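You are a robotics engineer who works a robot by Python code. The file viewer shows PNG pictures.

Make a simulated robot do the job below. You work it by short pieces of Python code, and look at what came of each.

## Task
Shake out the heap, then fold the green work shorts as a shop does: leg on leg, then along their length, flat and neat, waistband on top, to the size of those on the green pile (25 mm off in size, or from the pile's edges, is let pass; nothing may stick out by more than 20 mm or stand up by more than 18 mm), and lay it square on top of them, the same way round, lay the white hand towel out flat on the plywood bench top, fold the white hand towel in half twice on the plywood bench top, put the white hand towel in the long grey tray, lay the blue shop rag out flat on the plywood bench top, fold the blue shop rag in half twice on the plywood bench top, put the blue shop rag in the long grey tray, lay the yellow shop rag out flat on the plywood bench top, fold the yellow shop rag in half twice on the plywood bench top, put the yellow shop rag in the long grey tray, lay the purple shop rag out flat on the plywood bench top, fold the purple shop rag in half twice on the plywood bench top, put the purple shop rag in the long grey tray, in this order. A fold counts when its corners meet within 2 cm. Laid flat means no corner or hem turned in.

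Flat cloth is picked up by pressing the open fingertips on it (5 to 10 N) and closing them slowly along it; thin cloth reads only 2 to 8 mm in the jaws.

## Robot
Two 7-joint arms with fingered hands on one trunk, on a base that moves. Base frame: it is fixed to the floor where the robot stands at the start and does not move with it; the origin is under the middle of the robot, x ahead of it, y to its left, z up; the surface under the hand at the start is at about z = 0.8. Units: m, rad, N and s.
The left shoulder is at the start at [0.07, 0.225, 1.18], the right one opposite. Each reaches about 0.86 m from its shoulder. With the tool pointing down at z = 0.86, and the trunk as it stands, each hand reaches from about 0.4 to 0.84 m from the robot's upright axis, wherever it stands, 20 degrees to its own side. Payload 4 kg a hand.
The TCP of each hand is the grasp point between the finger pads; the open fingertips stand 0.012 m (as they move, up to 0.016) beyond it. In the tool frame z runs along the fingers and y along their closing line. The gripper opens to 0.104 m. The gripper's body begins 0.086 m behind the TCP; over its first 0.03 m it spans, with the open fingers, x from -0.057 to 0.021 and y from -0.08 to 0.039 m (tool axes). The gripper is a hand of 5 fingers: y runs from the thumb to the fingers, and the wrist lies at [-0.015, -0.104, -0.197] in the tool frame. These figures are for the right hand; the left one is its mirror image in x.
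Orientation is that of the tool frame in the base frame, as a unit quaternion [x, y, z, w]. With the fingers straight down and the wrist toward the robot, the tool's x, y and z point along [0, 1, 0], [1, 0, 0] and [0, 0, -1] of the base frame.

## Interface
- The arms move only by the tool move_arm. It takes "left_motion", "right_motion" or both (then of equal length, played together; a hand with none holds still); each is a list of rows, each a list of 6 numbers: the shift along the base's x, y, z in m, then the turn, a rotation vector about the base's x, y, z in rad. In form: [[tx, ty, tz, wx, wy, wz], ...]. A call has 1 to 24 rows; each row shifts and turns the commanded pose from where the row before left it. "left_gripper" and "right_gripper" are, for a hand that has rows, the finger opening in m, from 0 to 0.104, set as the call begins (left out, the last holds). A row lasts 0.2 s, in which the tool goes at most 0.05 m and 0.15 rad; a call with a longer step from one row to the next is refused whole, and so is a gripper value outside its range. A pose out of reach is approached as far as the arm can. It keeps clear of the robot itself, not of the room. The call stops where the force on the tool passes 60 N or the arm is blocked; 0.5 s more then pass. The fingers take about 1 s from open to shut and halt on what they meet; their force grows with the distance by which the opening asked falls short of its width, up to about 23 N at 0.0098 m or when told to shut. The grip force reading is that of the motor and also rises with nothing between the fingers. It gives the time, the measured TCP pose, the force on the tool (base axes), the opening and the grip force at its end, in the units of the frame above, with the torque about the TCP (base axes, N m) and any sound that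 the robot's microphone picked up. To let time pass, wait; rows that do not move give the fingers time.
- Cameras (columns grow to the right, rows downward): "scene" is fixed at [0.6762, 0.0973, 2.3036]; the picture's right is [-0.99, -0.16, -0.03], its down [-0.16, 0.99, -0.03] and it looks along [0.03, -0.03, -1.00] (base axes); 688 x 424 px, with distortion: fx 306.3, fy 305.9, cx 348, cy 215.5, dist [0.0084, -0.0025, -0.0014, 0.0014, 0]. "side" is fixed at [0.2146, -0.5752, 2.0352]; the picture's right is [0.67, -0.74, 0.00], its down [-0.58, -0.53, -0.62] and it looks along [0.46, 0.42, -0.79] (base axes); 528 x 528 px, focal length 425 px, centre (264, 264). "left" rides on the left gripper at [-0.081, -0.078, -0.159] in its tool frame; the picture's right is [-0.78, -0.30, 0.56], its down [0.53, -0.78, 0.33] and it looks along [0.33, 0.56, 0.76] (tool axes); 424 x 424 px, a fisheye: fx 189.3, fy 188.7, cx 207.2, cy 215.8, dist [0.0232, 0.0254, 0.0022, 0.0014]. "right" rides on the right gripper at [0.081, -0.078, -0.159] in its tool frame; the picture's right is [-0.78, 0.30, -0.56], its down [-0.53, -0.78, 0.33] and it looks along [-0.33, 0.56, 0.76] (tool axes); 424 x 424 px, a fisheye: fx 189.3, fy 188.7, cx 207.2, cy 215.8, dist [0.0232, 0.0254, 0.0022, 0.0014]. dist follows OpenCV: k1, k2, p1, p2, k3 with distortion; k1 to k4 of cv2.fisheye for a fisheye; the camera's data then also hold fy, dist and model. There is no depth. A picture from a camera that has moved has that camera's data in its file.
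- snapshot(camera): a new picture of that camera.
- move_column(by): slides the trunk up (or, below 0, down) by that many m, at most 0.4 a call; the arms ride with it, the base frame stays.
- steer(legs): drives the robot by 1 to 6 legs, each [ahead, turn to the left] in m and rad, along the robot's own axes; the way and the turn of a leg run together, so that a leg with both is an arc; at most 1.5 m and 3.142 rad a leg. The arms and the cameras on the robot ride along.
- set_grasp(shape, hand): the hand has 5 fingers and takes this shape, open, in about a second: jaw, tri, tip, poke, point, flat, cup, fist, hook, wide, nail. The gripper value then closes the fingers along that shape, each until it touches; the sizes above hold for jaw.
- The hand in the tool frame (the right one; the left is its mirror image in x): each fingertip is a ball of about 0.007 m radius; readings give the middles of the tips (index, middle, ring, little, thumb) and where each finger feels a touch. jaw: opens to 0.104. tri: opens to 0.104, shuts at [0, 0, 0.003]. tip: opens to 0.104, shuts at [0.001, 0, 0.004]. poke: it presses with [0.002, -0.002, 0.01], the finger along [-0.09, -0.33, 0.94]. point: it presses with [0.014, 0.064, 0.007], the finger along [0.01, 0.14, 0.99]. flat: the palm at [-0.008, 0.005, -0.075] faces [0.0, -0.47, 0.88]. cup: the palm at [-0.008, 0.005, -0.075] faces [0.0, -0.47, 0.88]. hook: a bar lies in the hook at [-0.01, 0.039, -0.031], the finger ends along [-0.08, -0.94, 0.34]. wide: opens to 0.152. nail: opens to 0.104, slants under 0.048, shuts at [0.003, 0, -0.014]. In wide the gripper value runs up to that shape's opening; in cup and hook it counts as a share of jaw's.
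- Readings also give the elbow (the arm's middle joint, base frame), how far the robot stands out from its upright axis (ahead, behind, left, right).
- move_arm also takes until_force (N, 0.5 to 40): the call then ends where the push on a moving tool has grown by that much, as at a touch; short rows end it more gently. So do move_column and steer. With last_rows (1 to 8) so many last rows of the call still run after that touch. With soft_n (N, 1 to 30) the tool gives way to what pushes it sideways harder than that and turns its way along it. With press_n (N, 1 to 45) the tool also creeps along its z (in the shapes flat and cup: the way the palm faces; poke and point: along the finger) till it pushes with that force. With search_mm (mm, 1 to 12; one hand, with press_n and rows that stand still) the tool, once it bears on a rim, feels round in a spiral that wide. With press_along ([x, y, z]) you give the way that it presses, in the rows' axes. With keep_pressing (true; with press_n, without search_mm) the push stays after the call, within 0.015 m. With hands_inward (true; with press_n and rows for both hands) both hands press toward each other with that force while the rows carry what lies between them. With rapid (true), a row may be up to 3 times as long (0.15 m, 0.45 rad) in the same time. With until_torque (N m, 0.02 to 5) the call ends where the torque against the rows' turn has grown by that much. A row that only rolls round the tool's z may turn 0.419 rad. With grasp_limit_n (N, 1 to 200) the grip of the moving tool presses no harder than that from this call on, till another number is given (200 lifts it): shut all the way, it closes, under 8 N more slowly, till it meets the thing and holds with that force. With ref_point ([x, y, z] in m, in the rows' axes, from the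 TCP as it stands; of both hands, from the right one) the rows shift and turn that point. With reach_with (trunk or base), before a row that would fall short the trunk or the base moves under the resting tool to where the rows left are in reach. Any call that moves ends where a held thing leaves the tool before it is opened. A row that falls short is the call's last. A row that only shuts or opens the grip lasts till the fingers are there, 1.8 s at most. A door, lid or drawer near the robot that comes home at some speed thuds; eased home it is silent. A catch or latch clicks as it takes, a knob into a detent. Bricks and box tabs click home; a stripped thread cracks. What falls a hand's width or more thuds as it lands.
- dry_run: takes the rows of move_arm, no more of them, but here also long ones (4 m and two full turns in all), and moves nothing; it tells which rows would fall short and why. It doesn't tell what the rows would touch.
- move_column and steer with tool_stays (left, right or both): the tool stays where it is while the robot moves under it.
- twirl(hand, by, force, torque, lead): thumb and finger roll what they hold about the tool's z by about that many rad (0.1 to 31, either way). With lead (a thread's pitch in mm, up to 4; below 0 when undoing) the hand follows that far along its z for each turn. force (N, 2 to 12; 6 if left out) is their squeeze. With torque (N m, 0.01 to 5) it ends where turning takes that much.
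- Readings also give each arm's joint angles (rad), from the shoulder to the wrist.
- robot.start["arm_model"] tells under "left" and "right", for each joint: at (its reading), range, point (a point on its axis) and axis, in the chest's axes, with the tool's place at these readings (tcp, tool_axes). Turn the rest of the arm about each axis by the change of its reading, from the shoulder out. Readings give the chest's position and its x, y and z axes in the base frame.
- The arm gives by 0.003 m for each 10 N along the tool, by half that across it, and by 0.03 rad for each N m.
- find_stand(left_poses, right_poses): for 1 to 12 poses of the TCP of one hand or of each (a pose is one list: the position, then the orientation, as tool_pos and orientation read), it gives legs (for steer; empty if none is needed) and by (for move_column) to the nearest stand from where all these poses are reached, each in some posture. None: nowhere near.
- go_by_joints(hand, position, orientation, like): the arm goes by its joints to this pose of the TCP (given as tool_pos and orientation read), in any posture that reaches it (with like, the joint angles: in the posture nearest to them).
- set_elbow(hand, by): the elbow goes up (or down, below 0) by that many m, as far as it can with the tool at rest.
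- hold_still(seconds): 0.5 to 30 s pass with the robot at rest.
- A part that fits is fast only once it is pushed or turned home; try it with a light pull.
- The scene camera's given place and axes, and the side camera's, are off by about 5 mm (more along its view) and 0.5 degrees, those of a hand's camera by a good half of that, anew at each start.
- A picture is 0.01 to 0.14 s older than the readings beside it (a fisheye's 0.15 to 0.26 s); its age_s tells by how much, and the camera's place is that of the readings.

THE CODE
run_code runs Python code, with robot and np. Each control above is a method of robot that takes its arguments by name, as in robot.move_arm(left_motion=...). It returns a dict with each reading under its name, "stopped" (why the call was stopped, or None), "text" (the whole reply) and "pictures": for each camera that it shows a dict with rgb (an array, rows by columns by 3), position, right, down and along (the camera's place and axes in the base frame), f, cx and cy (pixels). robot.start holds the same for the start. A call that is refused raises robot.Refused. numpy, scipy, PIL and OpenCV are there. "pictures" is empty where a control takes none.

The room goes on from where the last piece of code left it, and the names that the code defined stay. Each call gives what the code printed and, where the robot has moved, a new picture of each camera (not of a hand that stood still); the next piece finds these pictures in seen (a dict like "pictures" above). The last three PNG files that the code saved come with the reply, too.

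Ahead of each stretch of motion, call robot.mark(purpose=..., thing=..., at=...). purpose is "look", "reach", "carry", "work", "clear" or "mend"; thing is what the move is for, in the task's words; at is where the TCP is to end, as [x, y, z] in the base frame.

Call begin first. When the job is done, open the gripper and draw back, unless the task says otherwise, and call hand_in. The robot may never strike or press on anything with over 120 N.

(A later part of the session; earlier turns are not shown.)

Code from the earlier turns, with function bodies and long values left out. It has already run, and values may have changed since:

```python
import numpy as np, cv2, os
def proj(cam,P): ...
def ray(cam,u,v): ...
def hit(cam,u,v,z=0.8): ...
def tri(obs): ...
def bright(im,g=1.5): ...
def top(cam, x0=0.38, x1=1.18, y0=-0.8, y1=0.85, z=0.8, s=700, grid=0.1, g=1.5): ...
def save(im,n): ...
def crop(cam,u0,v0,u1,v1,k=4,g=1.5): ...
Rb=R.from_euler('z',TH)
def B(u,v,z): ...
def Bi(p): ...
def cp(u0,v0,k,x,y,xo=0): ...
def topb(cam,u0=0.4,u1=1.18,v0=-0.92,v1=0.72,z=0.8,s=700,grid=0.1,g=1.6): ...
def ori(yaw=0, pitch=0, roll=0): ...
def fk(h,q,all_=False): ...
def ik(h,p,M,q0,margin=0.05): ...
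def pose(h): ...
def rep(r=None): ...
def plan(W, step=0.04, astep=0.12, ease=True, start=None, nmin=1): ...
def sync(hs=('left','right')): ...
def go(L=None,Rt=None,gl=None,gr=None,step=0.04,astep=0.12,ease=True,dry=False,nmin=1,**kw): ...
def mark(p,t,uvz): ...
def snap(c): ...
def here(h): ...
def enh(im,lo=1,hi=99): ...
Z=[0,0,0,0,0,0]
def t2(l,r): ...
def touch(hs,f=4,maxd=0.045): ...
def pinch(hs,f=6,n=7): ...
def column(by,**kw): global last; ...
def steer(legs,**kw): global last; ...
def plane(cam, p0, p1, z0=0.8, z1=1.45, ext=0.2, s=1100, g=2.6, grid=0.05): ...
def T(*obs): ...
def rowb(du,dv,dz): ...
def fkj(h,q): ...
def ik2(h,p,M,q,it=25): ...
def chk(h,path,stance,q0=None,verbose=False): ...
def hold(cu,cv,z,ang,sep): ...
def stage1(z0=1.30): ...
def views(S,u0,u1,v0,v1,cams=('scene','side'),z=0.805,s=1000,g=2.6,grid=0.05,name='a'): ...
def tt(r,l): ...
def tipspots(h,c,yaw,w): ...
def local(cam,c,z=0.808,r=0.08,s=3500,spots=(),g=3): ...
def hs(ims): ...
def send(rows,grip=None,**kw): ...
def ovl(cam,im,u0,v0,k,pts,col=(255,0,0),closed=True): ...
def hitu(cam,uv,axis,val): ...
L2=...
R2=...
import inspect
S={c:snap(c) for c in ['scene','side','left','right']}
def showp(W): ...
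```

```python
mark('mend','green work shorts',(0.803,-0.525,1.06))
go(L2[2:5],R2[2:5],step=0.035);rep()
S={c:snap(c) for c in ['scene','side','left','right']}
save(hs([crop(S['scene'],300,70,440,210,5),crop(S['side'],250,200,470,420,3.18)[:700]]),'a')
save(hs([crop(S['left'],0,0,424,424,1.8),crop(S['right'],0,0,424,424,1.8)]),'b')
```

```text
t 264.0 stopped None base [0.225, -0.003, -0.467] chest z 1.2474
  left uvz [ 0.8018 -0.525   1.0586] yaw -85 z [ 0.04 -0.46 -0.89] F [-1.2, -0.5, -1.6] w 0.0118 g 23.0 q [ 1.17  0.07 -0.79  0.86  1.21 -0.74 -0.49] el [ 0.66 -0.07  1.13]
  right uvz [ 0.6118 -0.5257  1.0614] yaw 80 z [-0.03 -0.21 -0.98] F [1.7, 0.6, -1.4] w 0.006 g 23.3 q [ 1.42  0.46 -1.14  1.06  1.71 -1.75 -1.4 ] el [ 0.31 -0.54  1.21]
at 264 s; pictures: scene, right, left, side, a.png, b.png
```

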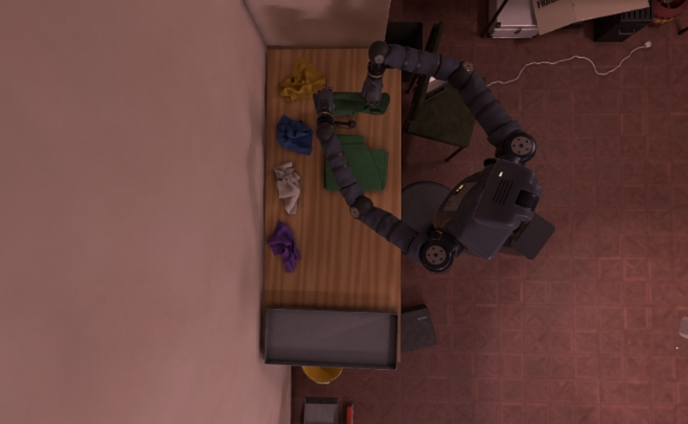

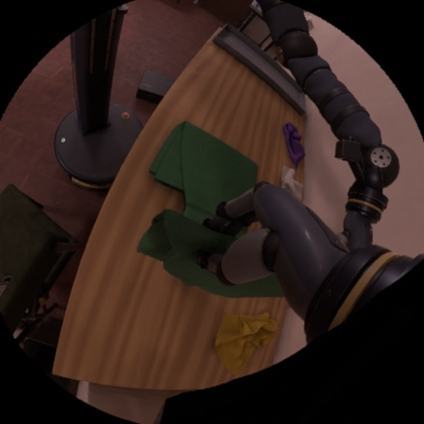

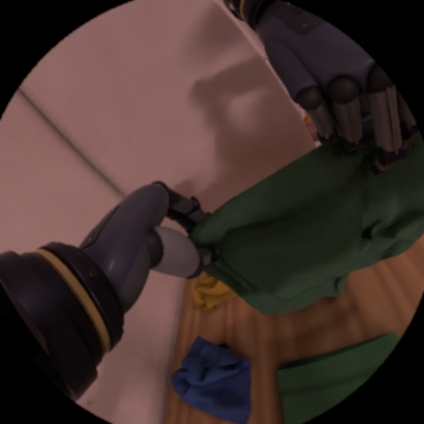

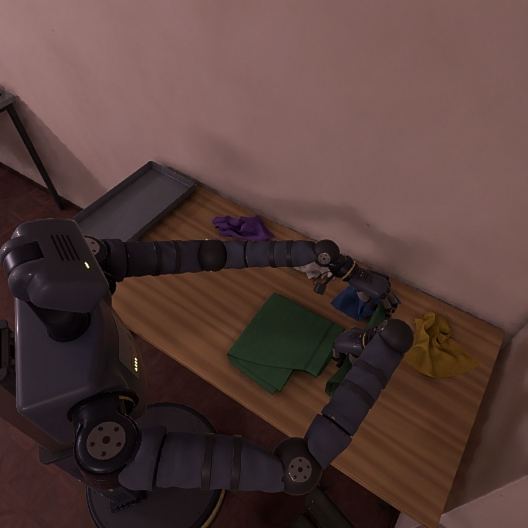

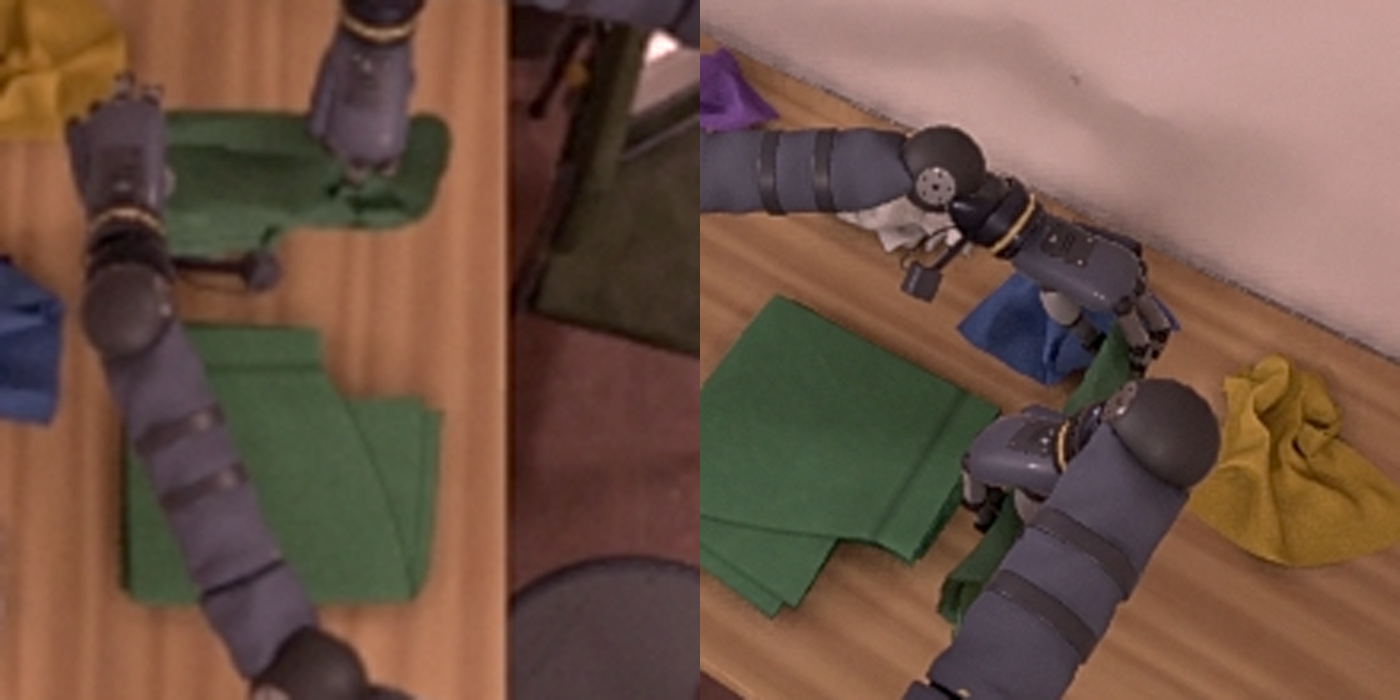

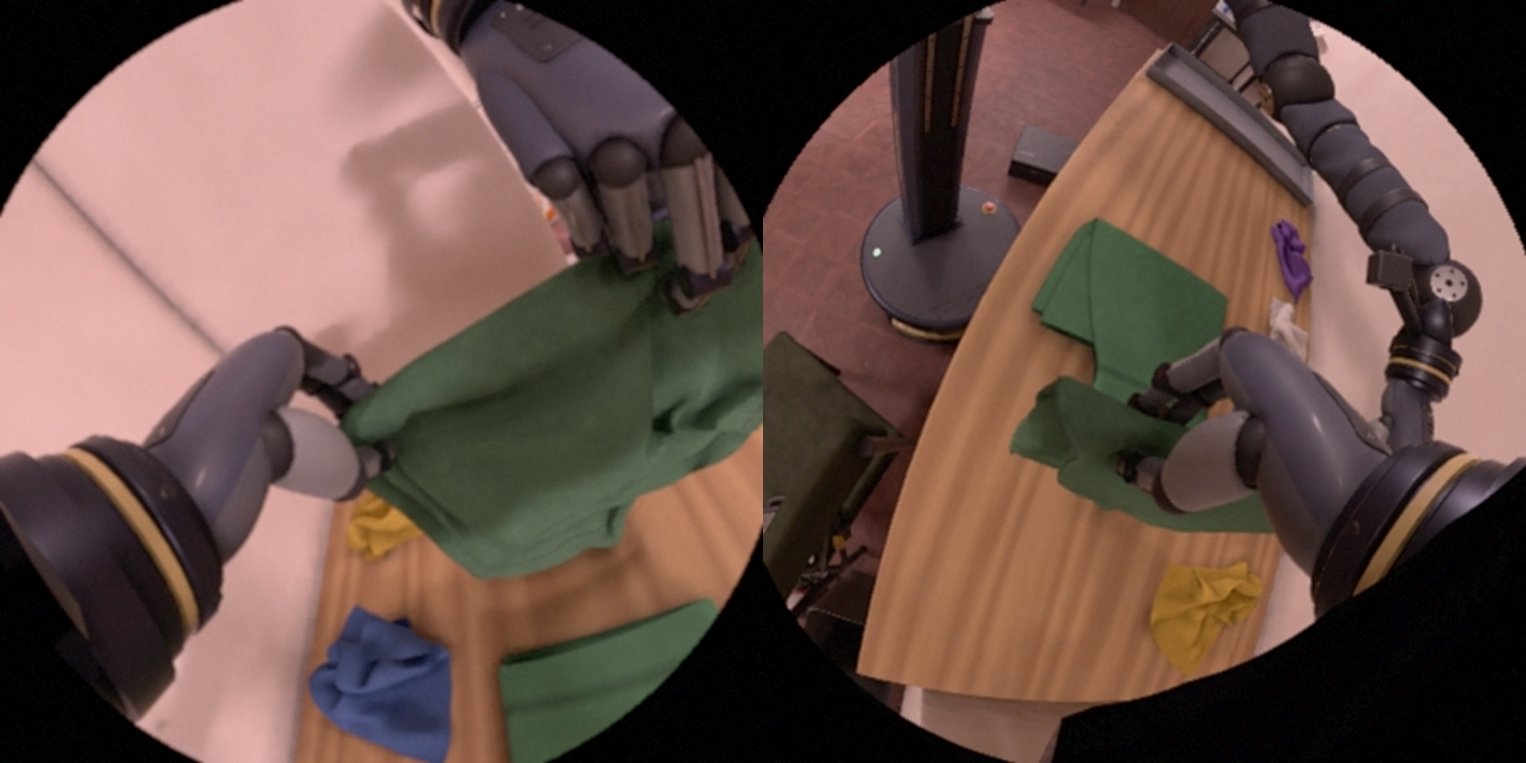

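```python
im=plane(S['left'],B(0.803,-0.522,0),B(0.612,-0.522,0),0.76,1.12,0.12,2200)
save(im,'a')
save(crop(S['left'],180,150,424,400,4.5,g=2.2),'b')
```

```text
at 264 s; pictures: a.png, b.png
```

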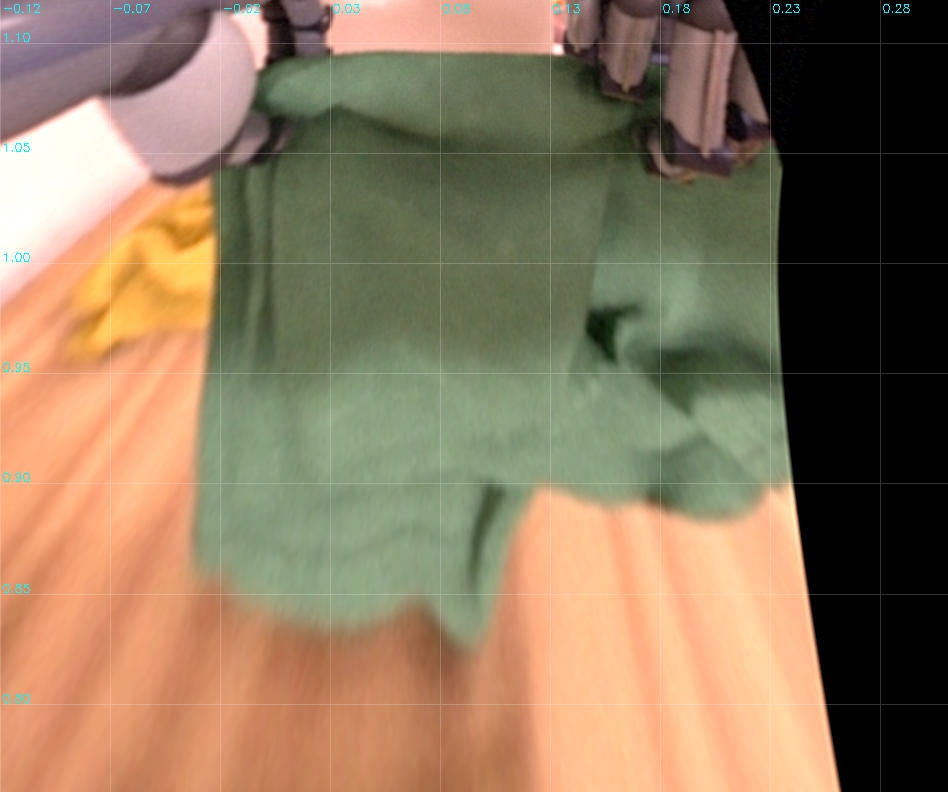

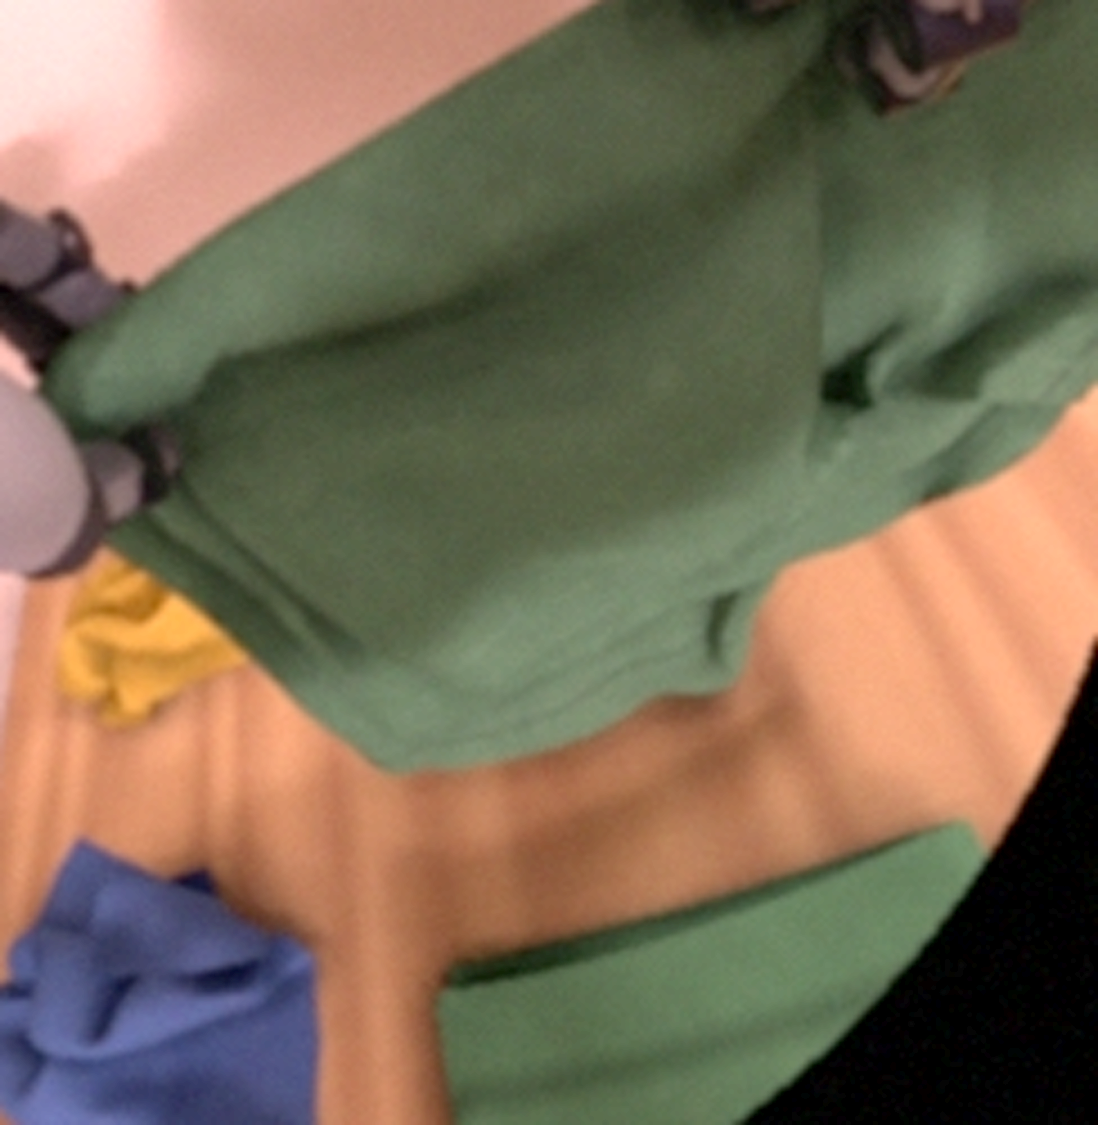

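```python
mark('mend','green work shorts',(0.803,-0.27,0.94))
L3=[L2[5],L2[6],((0.803,-0.265,0.935),ori(-89,35))]
R3=[R2[5],R2[6],((0.612,-0.265,0.935),ori(89,-23))]
go(L3,R3,step=0.025);rep()
S={c:snap(c) for c in ['scene','side','left','right']}
save(hs([crop(S['scene'],300,100,440,240,5),crop(S['side'],200,230,420,450,3.18)[:700]]),'a')
save(hs([crop(S['left'],0,0,424,424,1.8),crop(S['right'],0,0,424,424,1.8)]),'b')
```

```text
t 268.4 stopped None base [0.2249, -0.003, -0.467] chest z 1.2476
  left uvz [ 0.8018 -0.2661  0.9359] yaw -89 z [ 0.01 -0.57 -0.82] F [0.6, -0.2, -0.9] w 0.0119 g 23.3 q [ 0.49  0.67 -0.53  1.53  1.7  -0.68 -0.97] el [0.63 0.19 1.02]
  right uvz [ 0.612  -0.267   0.9348] yaw 89 z [-0.01 -0.39 -0.92] F [0.3, -0.4, -1.5] w 0.0049 g 22.9 q [ 1.21  0.16 -1.39  1.53  1.39 -1.51 -0.86] el [ 0.38 -0.47  1.13]
at 269 s; pictures: scene, right, left, side, a.png, b.png
```

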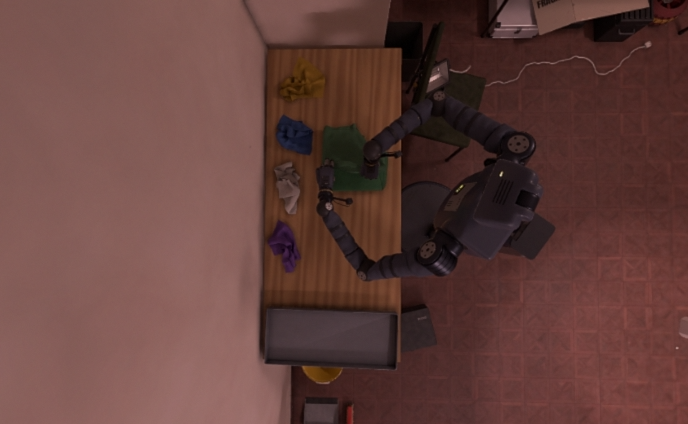

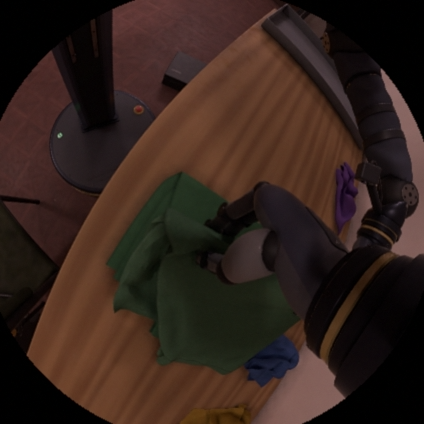

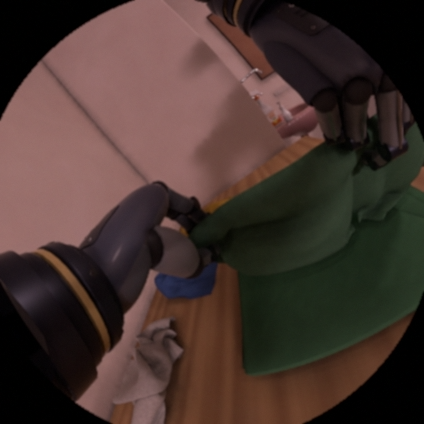

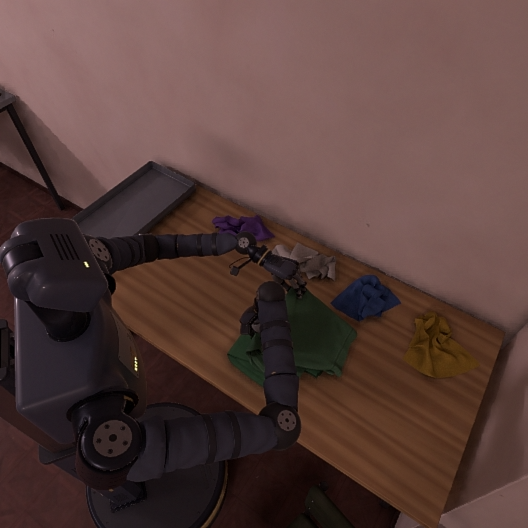

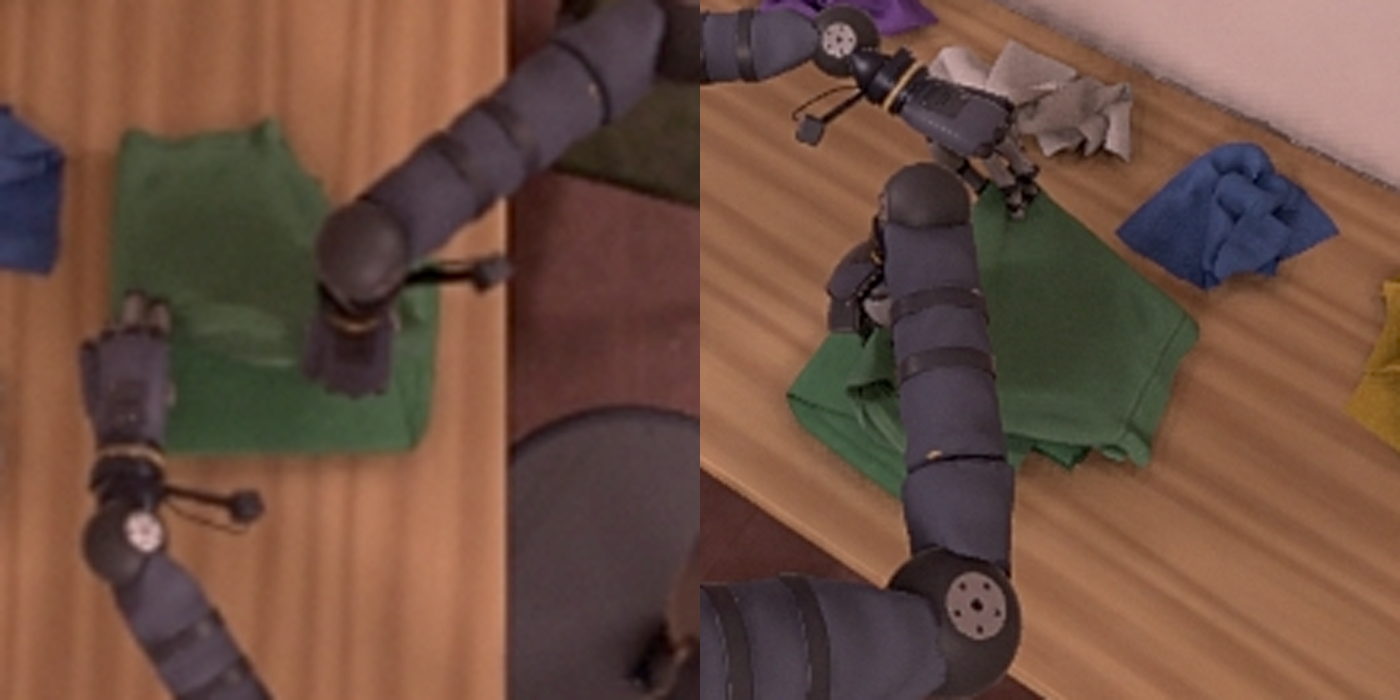

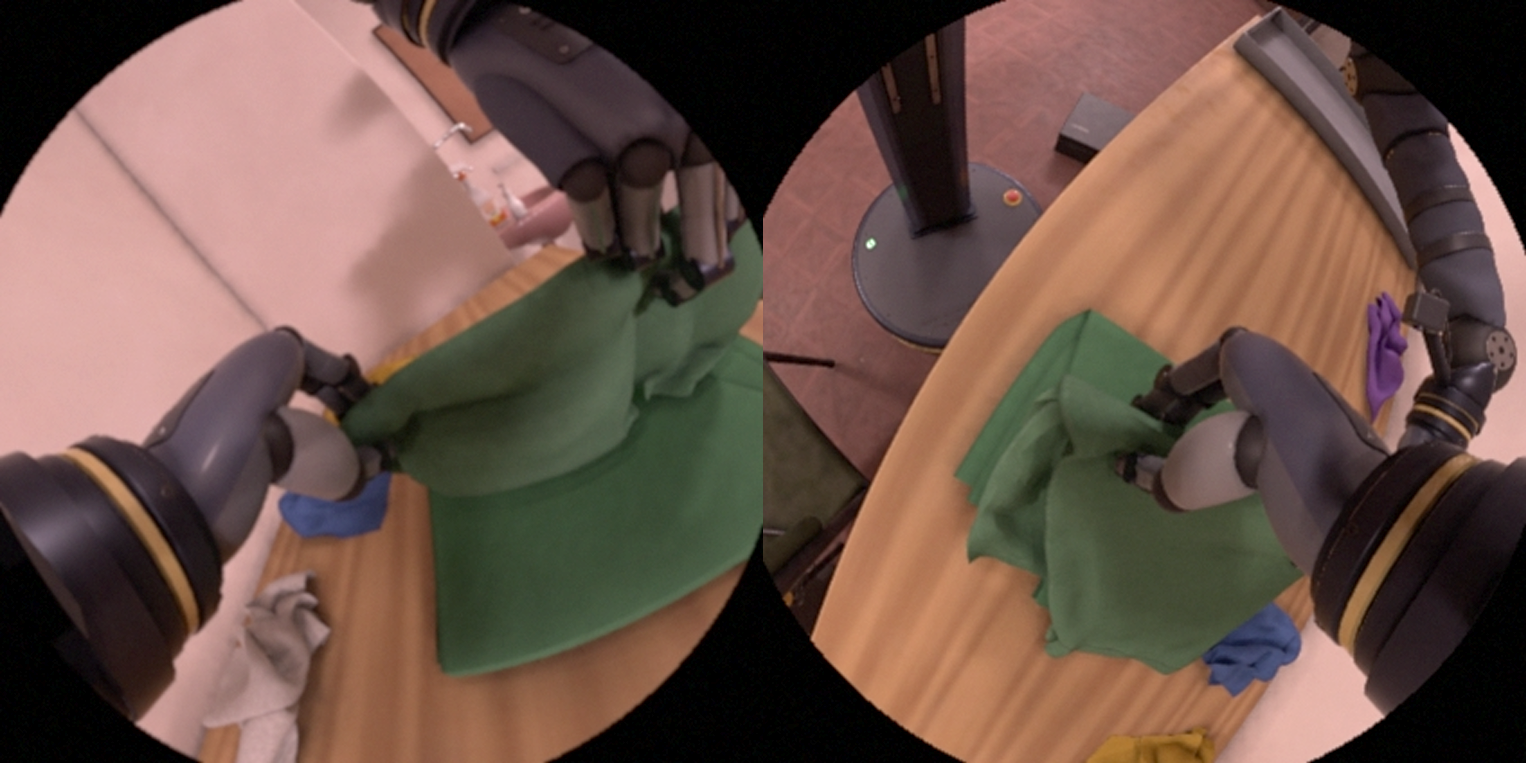

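```python
mark('mend','green work shorts',(0.797,-0.205,0.875))
L3=[((0.799,-0.24,0.895),ori(-90,38)),((0.797,-0.207,0.874),ori(-90,40))]
R3=[((0.609,-0.24,0.895),ori(90,-25)),((0.607,-0.207,0.874),ori(90,-27))]
d=go(L3,R3,step=0.015,dry=True)
if 'every row' in d['text']:
    go(L3,R3,step=0.015);rep()
S={c:snap(c) for c in ['scene','side','left','right']}
save(hs([crop(S['scene'],315,115,400,200,9),crop(S['side'],215,270,375,430,4.78)[:765]]),'a')
save(hs([crop(S['left'],0,0,424,424,1.8),crop(S['right'],0,0,424,424,1.8)]),'b')
```

```text
dry 7 every row is in reach
left fingertips at the last pose, as now bent (base frame): [[0.812, -0.103, 0.882], [0.83, -0.099, 0.88], [0.835, -0.037, 0.921], [0.847, -0.032, 0.925], [0.816, -0.084, 0.871]]
right fingertips at the last pose, as now bent (base frame): [[0.622, -0.107, 0.867], [0.641, -0.106, 0.868], [0.65, -0.084, 0.935], [0.662, -0.082, 0.94], [0.63, -0.124, 0.877]]
t 270.4 stopped None base [0.225, -0.003, -0.467] chest z 1.2476
  left uvz [ 0.7962 -0.2078  0.874 ] yaw -90 z [ 0.   -0.64 -0.77] F [0.3, 0.5, -0.5] w 0.012 g 23.0 q [ 0.25  0.63 -0.32  1.44  1.96 -0.78 -1.41] el [0.58 0.21 0.99]
  right uvz [ 0.6054 -0.2054  0.8747] yaw 90 z [-0.   -0.45 -0.89] F [0.5, -0.5, -0.7] w 0.0049 g 22.9 q [ 1.12  0.02 -1.51  1.47  1.24 -1.45 -0.76] el [ 0.39 -0.43  1.1 ]
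at 270 s; pictures: scene, right, left, side, a.png, b.png
```

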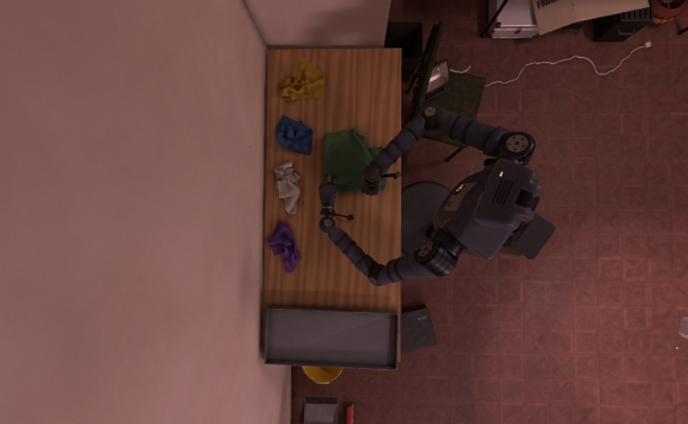

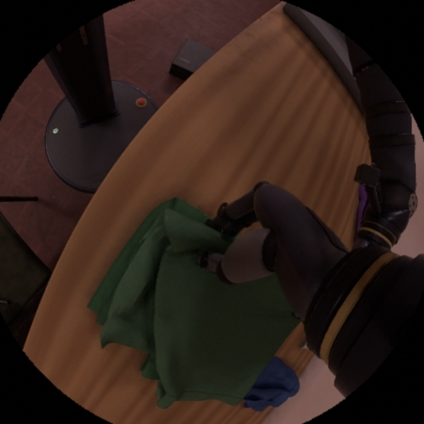

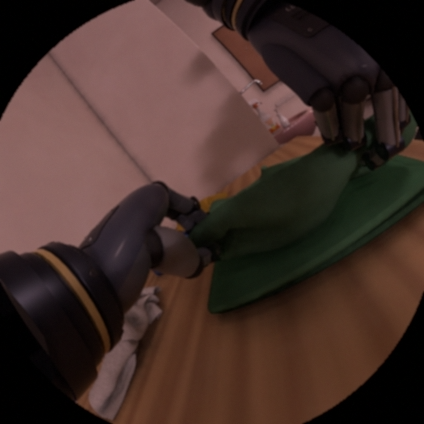

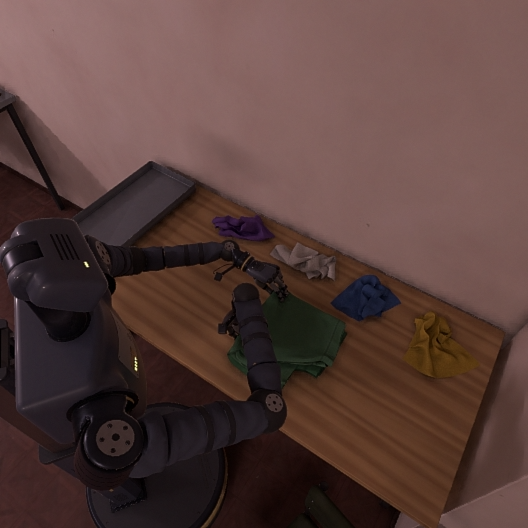

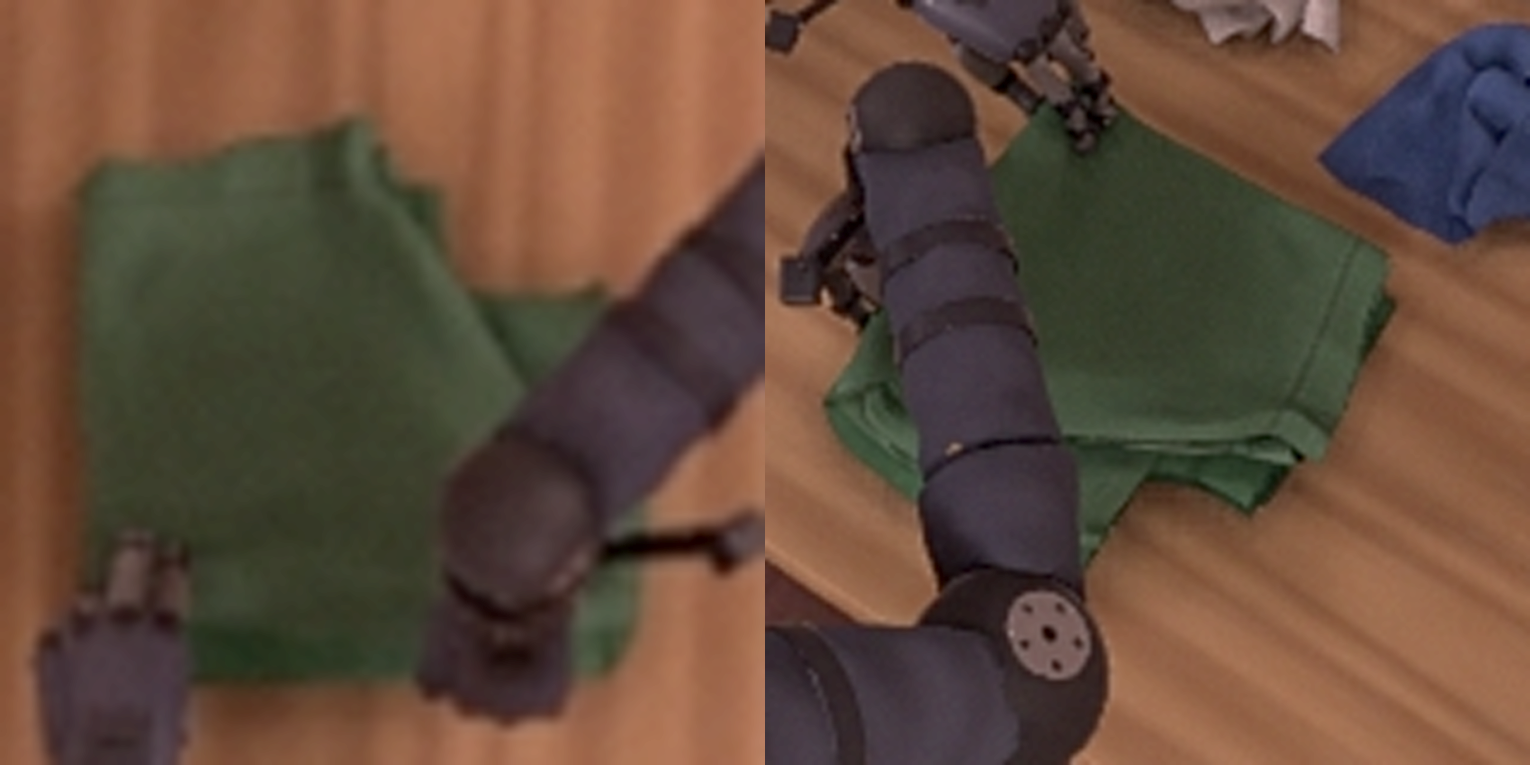

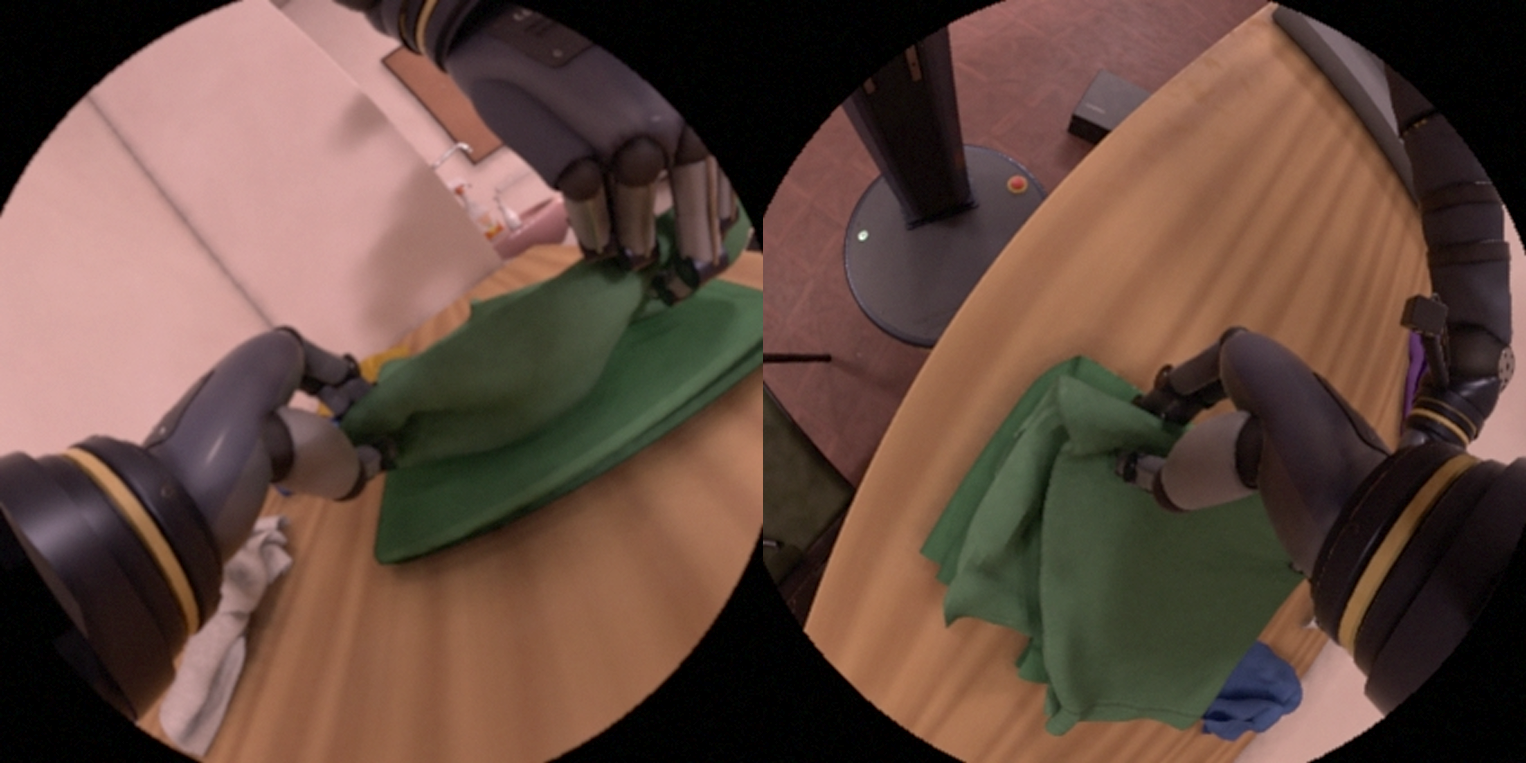

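```python
mark('mend','green work shorts',(0.795,-0.197,0.868))
L3=[((0.795,-0.197,0.868),ori(-90,43))]
R3=[((0.604,-0.186,0.868),ori(90,-30))]
d=go(L3,R3,step=0.008,dry=True)
if 'every row' in d['text']:
    go(L3,R3,step=0.008);rep()
S={c:snap(c) for c in ['scene','side','left','right']}
save(hs([crop(S['scene'],315,115,400,200,9),crop(S['side'],215,270,375,430,4.78)[:765]]),'a')
save(hs([crop(S['left'],0,0,424,424,1.8),crop(S['right'],0,0,424,424,1.8)]),'b')
```

```text
dry 4 every row is in reach
left fingertips at the last pose, as now bent (base frame): [[0.809, -0.093, 0.876], [0.826, -0.089, 0.875], [0.832, -0.025, 0.913], [0.843, -0.02, 0.917], [0.813, -0.075, 0.864]]
right fingertips at the last pose, as now bent (base frame): [[0.616, -0.088, 0.86], [0.635, -0.086, 0.862], [0.644, -0.06, 0.928], [0.656, -0.058, 0.932], [0.624, -0.104, 0.872]]
t 272.2 stopped None base [0.225, -0.003, -0.467] chest z 1.2476
  left uvz [ 0.794  -0.1978  0.8686] yaw -90 z [ 0.   -0.68 -0.73] F [0.8, 0.2, 0.4] w 0.012 g 22.5 q [ 0.2   0.6  -0.26  1.41  2.03 -0.83 -1.52] el [0.57 0.21 0.98]
  right uvz [ 0.6024 -0.1854  0.8687] yaw 90 z [ 0.   -0.5  -0.87] F [0.9, -0.7, 0.0] w 0.0049 g 22.9 q [ 1.11 -0.05 -1.54  1.45  1.2  -1.47 -0.7 ] el [ 0.41 -0.4   1.1 ]
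at 272 s; pictures: scene, right, left, side, a.png, b.png
```

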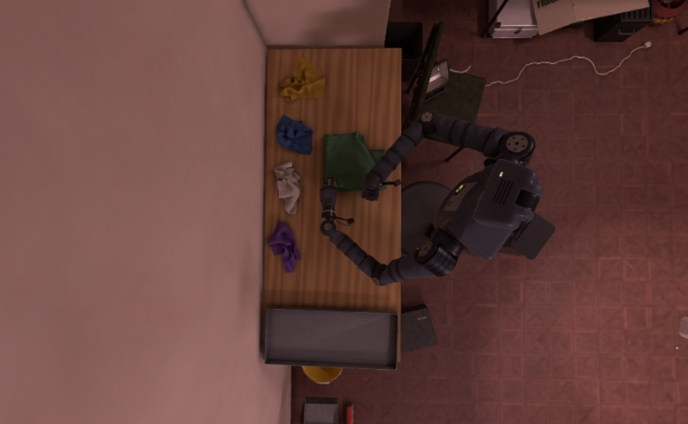

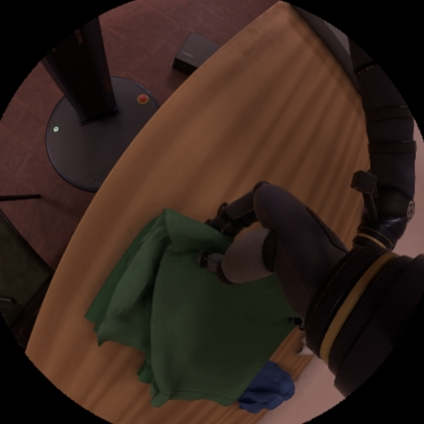

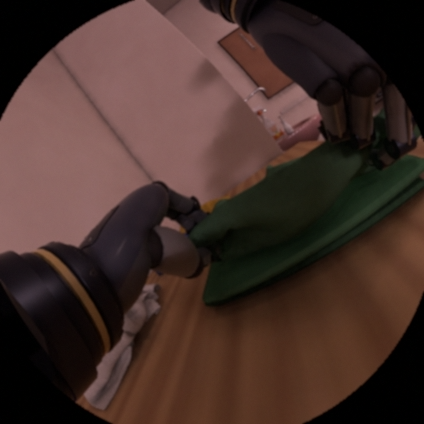

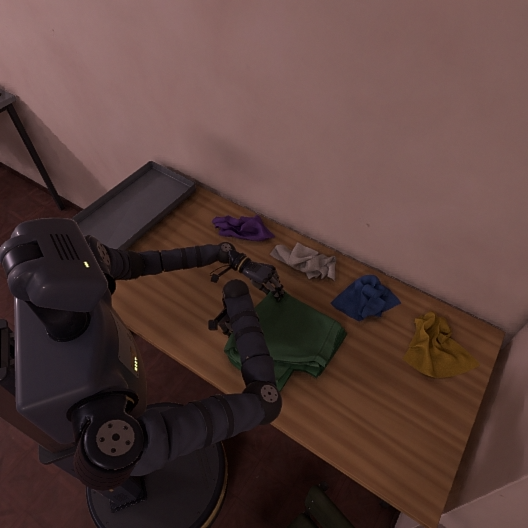

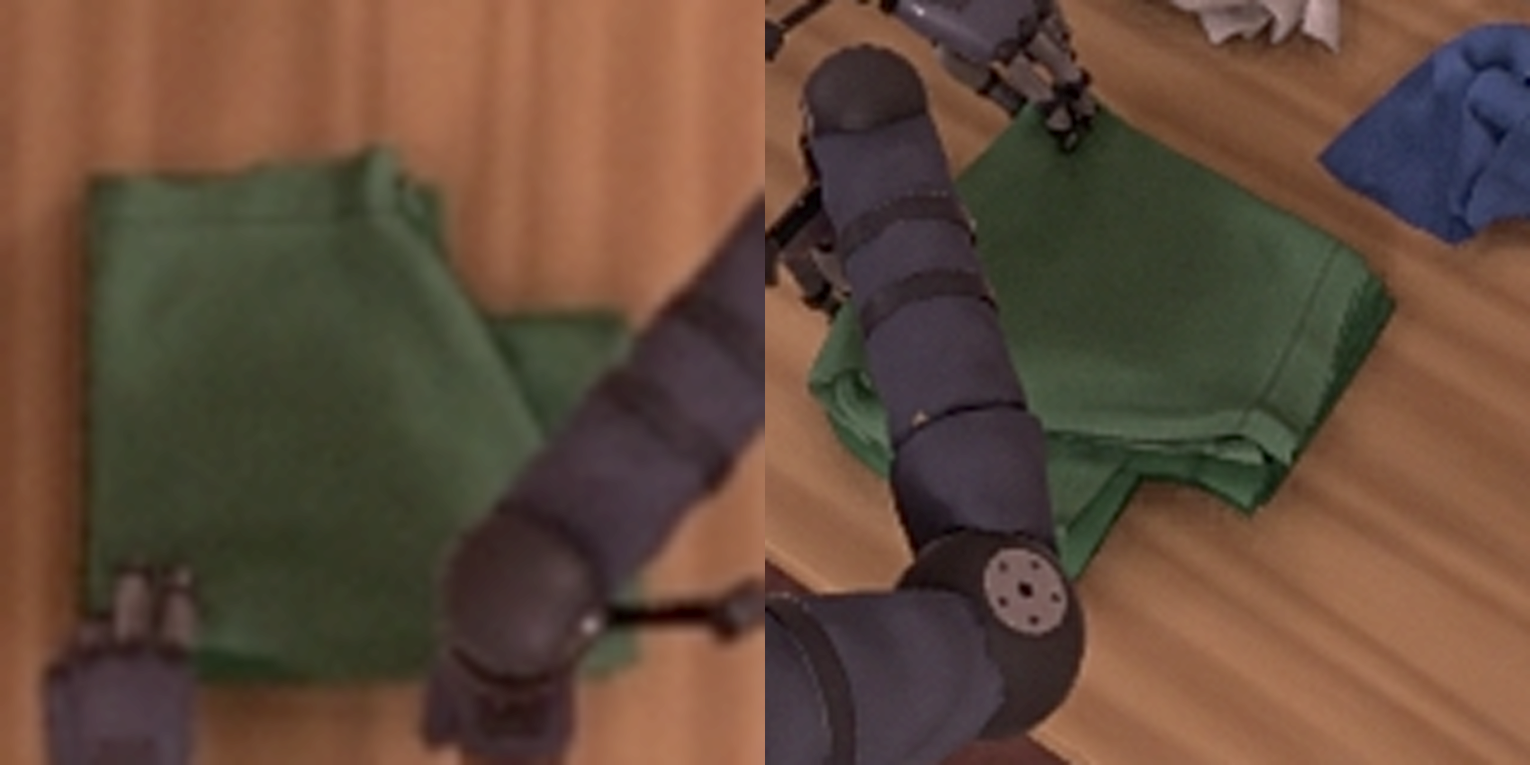

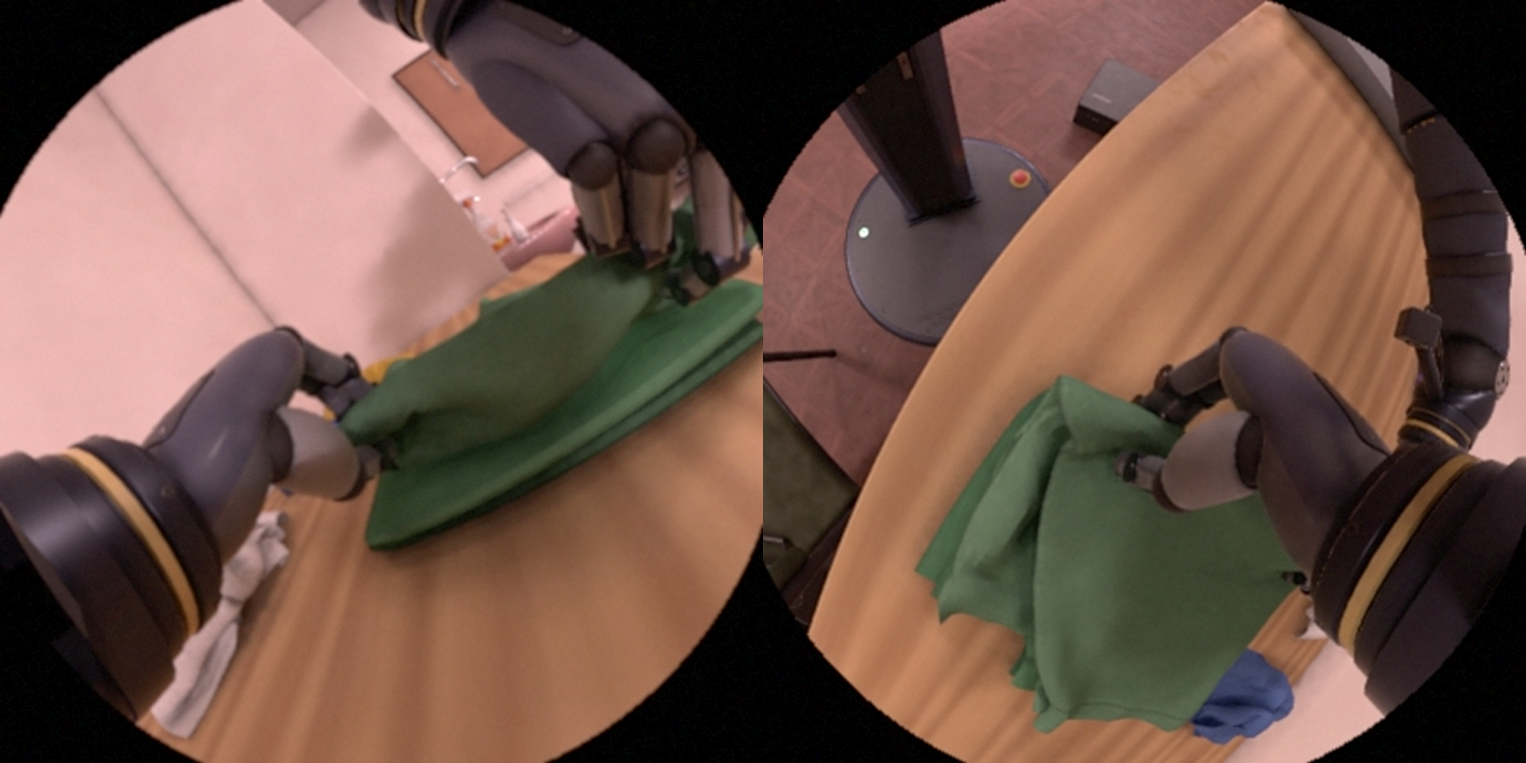

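```python
mark('clear','green work shorts',(0.795,-0.11,0.95))
send({'left':[Z]*2,'right':[Z]*2},{'left':0.03,'right':0.03})
L3=[((0.795,-0.16,0.882),ori(-90,43)),((0.795,-0.10,0.95),ori(-90,30))]
R3=[((0.604,-0.15,0.885),ori(90,-30)),((0.604,-0.115,0.95),ori(90,-22))]
d=go(L3,R3,step=0.025,dry=True)
if 'every row' in d['text']:
    go(L3,R3,step=0.025);rep()
S={c:snap(c) for c in ['scene','side','left','right']}
save(hs([crop(S['scene'],315,115,400,200,9),crop(S['side'],215,270,375,430,4.78)[:765]]),'a')
save(hs([crop(S['left'],0,0,424,424,1.8),crop(S['right'],0,0,424,424,1.8)]),'b')
```

```text
dry 7 every row is in reach
left fingertips at the last pose, as now bent (base frame): [[0.794, -0.003, 0.957], [0.812, 0.0, 0.957], [0.819, 0.056, 0.995], [0.829, 0.062, 1.0], [0.797, 0.037, 0.936]]
right fingertips at the last pose, as now bent (base frame): [[0.601, -0.006, 0.939], [0.619, -0.003, 0.939], [0.636, -0.005, 1.005], [0.647, -0.002, 1.011], [0.617, -0.045, 0.957]]
t 275.3 stopped None base [0.225, -0.003, -0.467] chest z 1.2485
  left uvz [ 0.7922 -0.101   0.9492] yaw -90 z [ 0.01 -0.5  -0.87] F [0.6, -0.6, 0.3] w 0.0311 g 0.1 q [ 0.08  1.03 -0.19  1.75  2.   -0.79 -1.13] el [0.6  0.31 1.08]
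  right uvz [ 0.6031 -0.114   0.9519] yaw 90 z [ 0.   -0.37 -0.93] F [0.5, 0.0, -0.7] w 0.0314 g 0.1 q [ 1.28 -0.14 -1.52  1.5   1.41 -1.42 -0.58] el [ 0.44 -0.39  1.16]
at 275 s; pictures: scene, right, left, side, a.png, b.png
```

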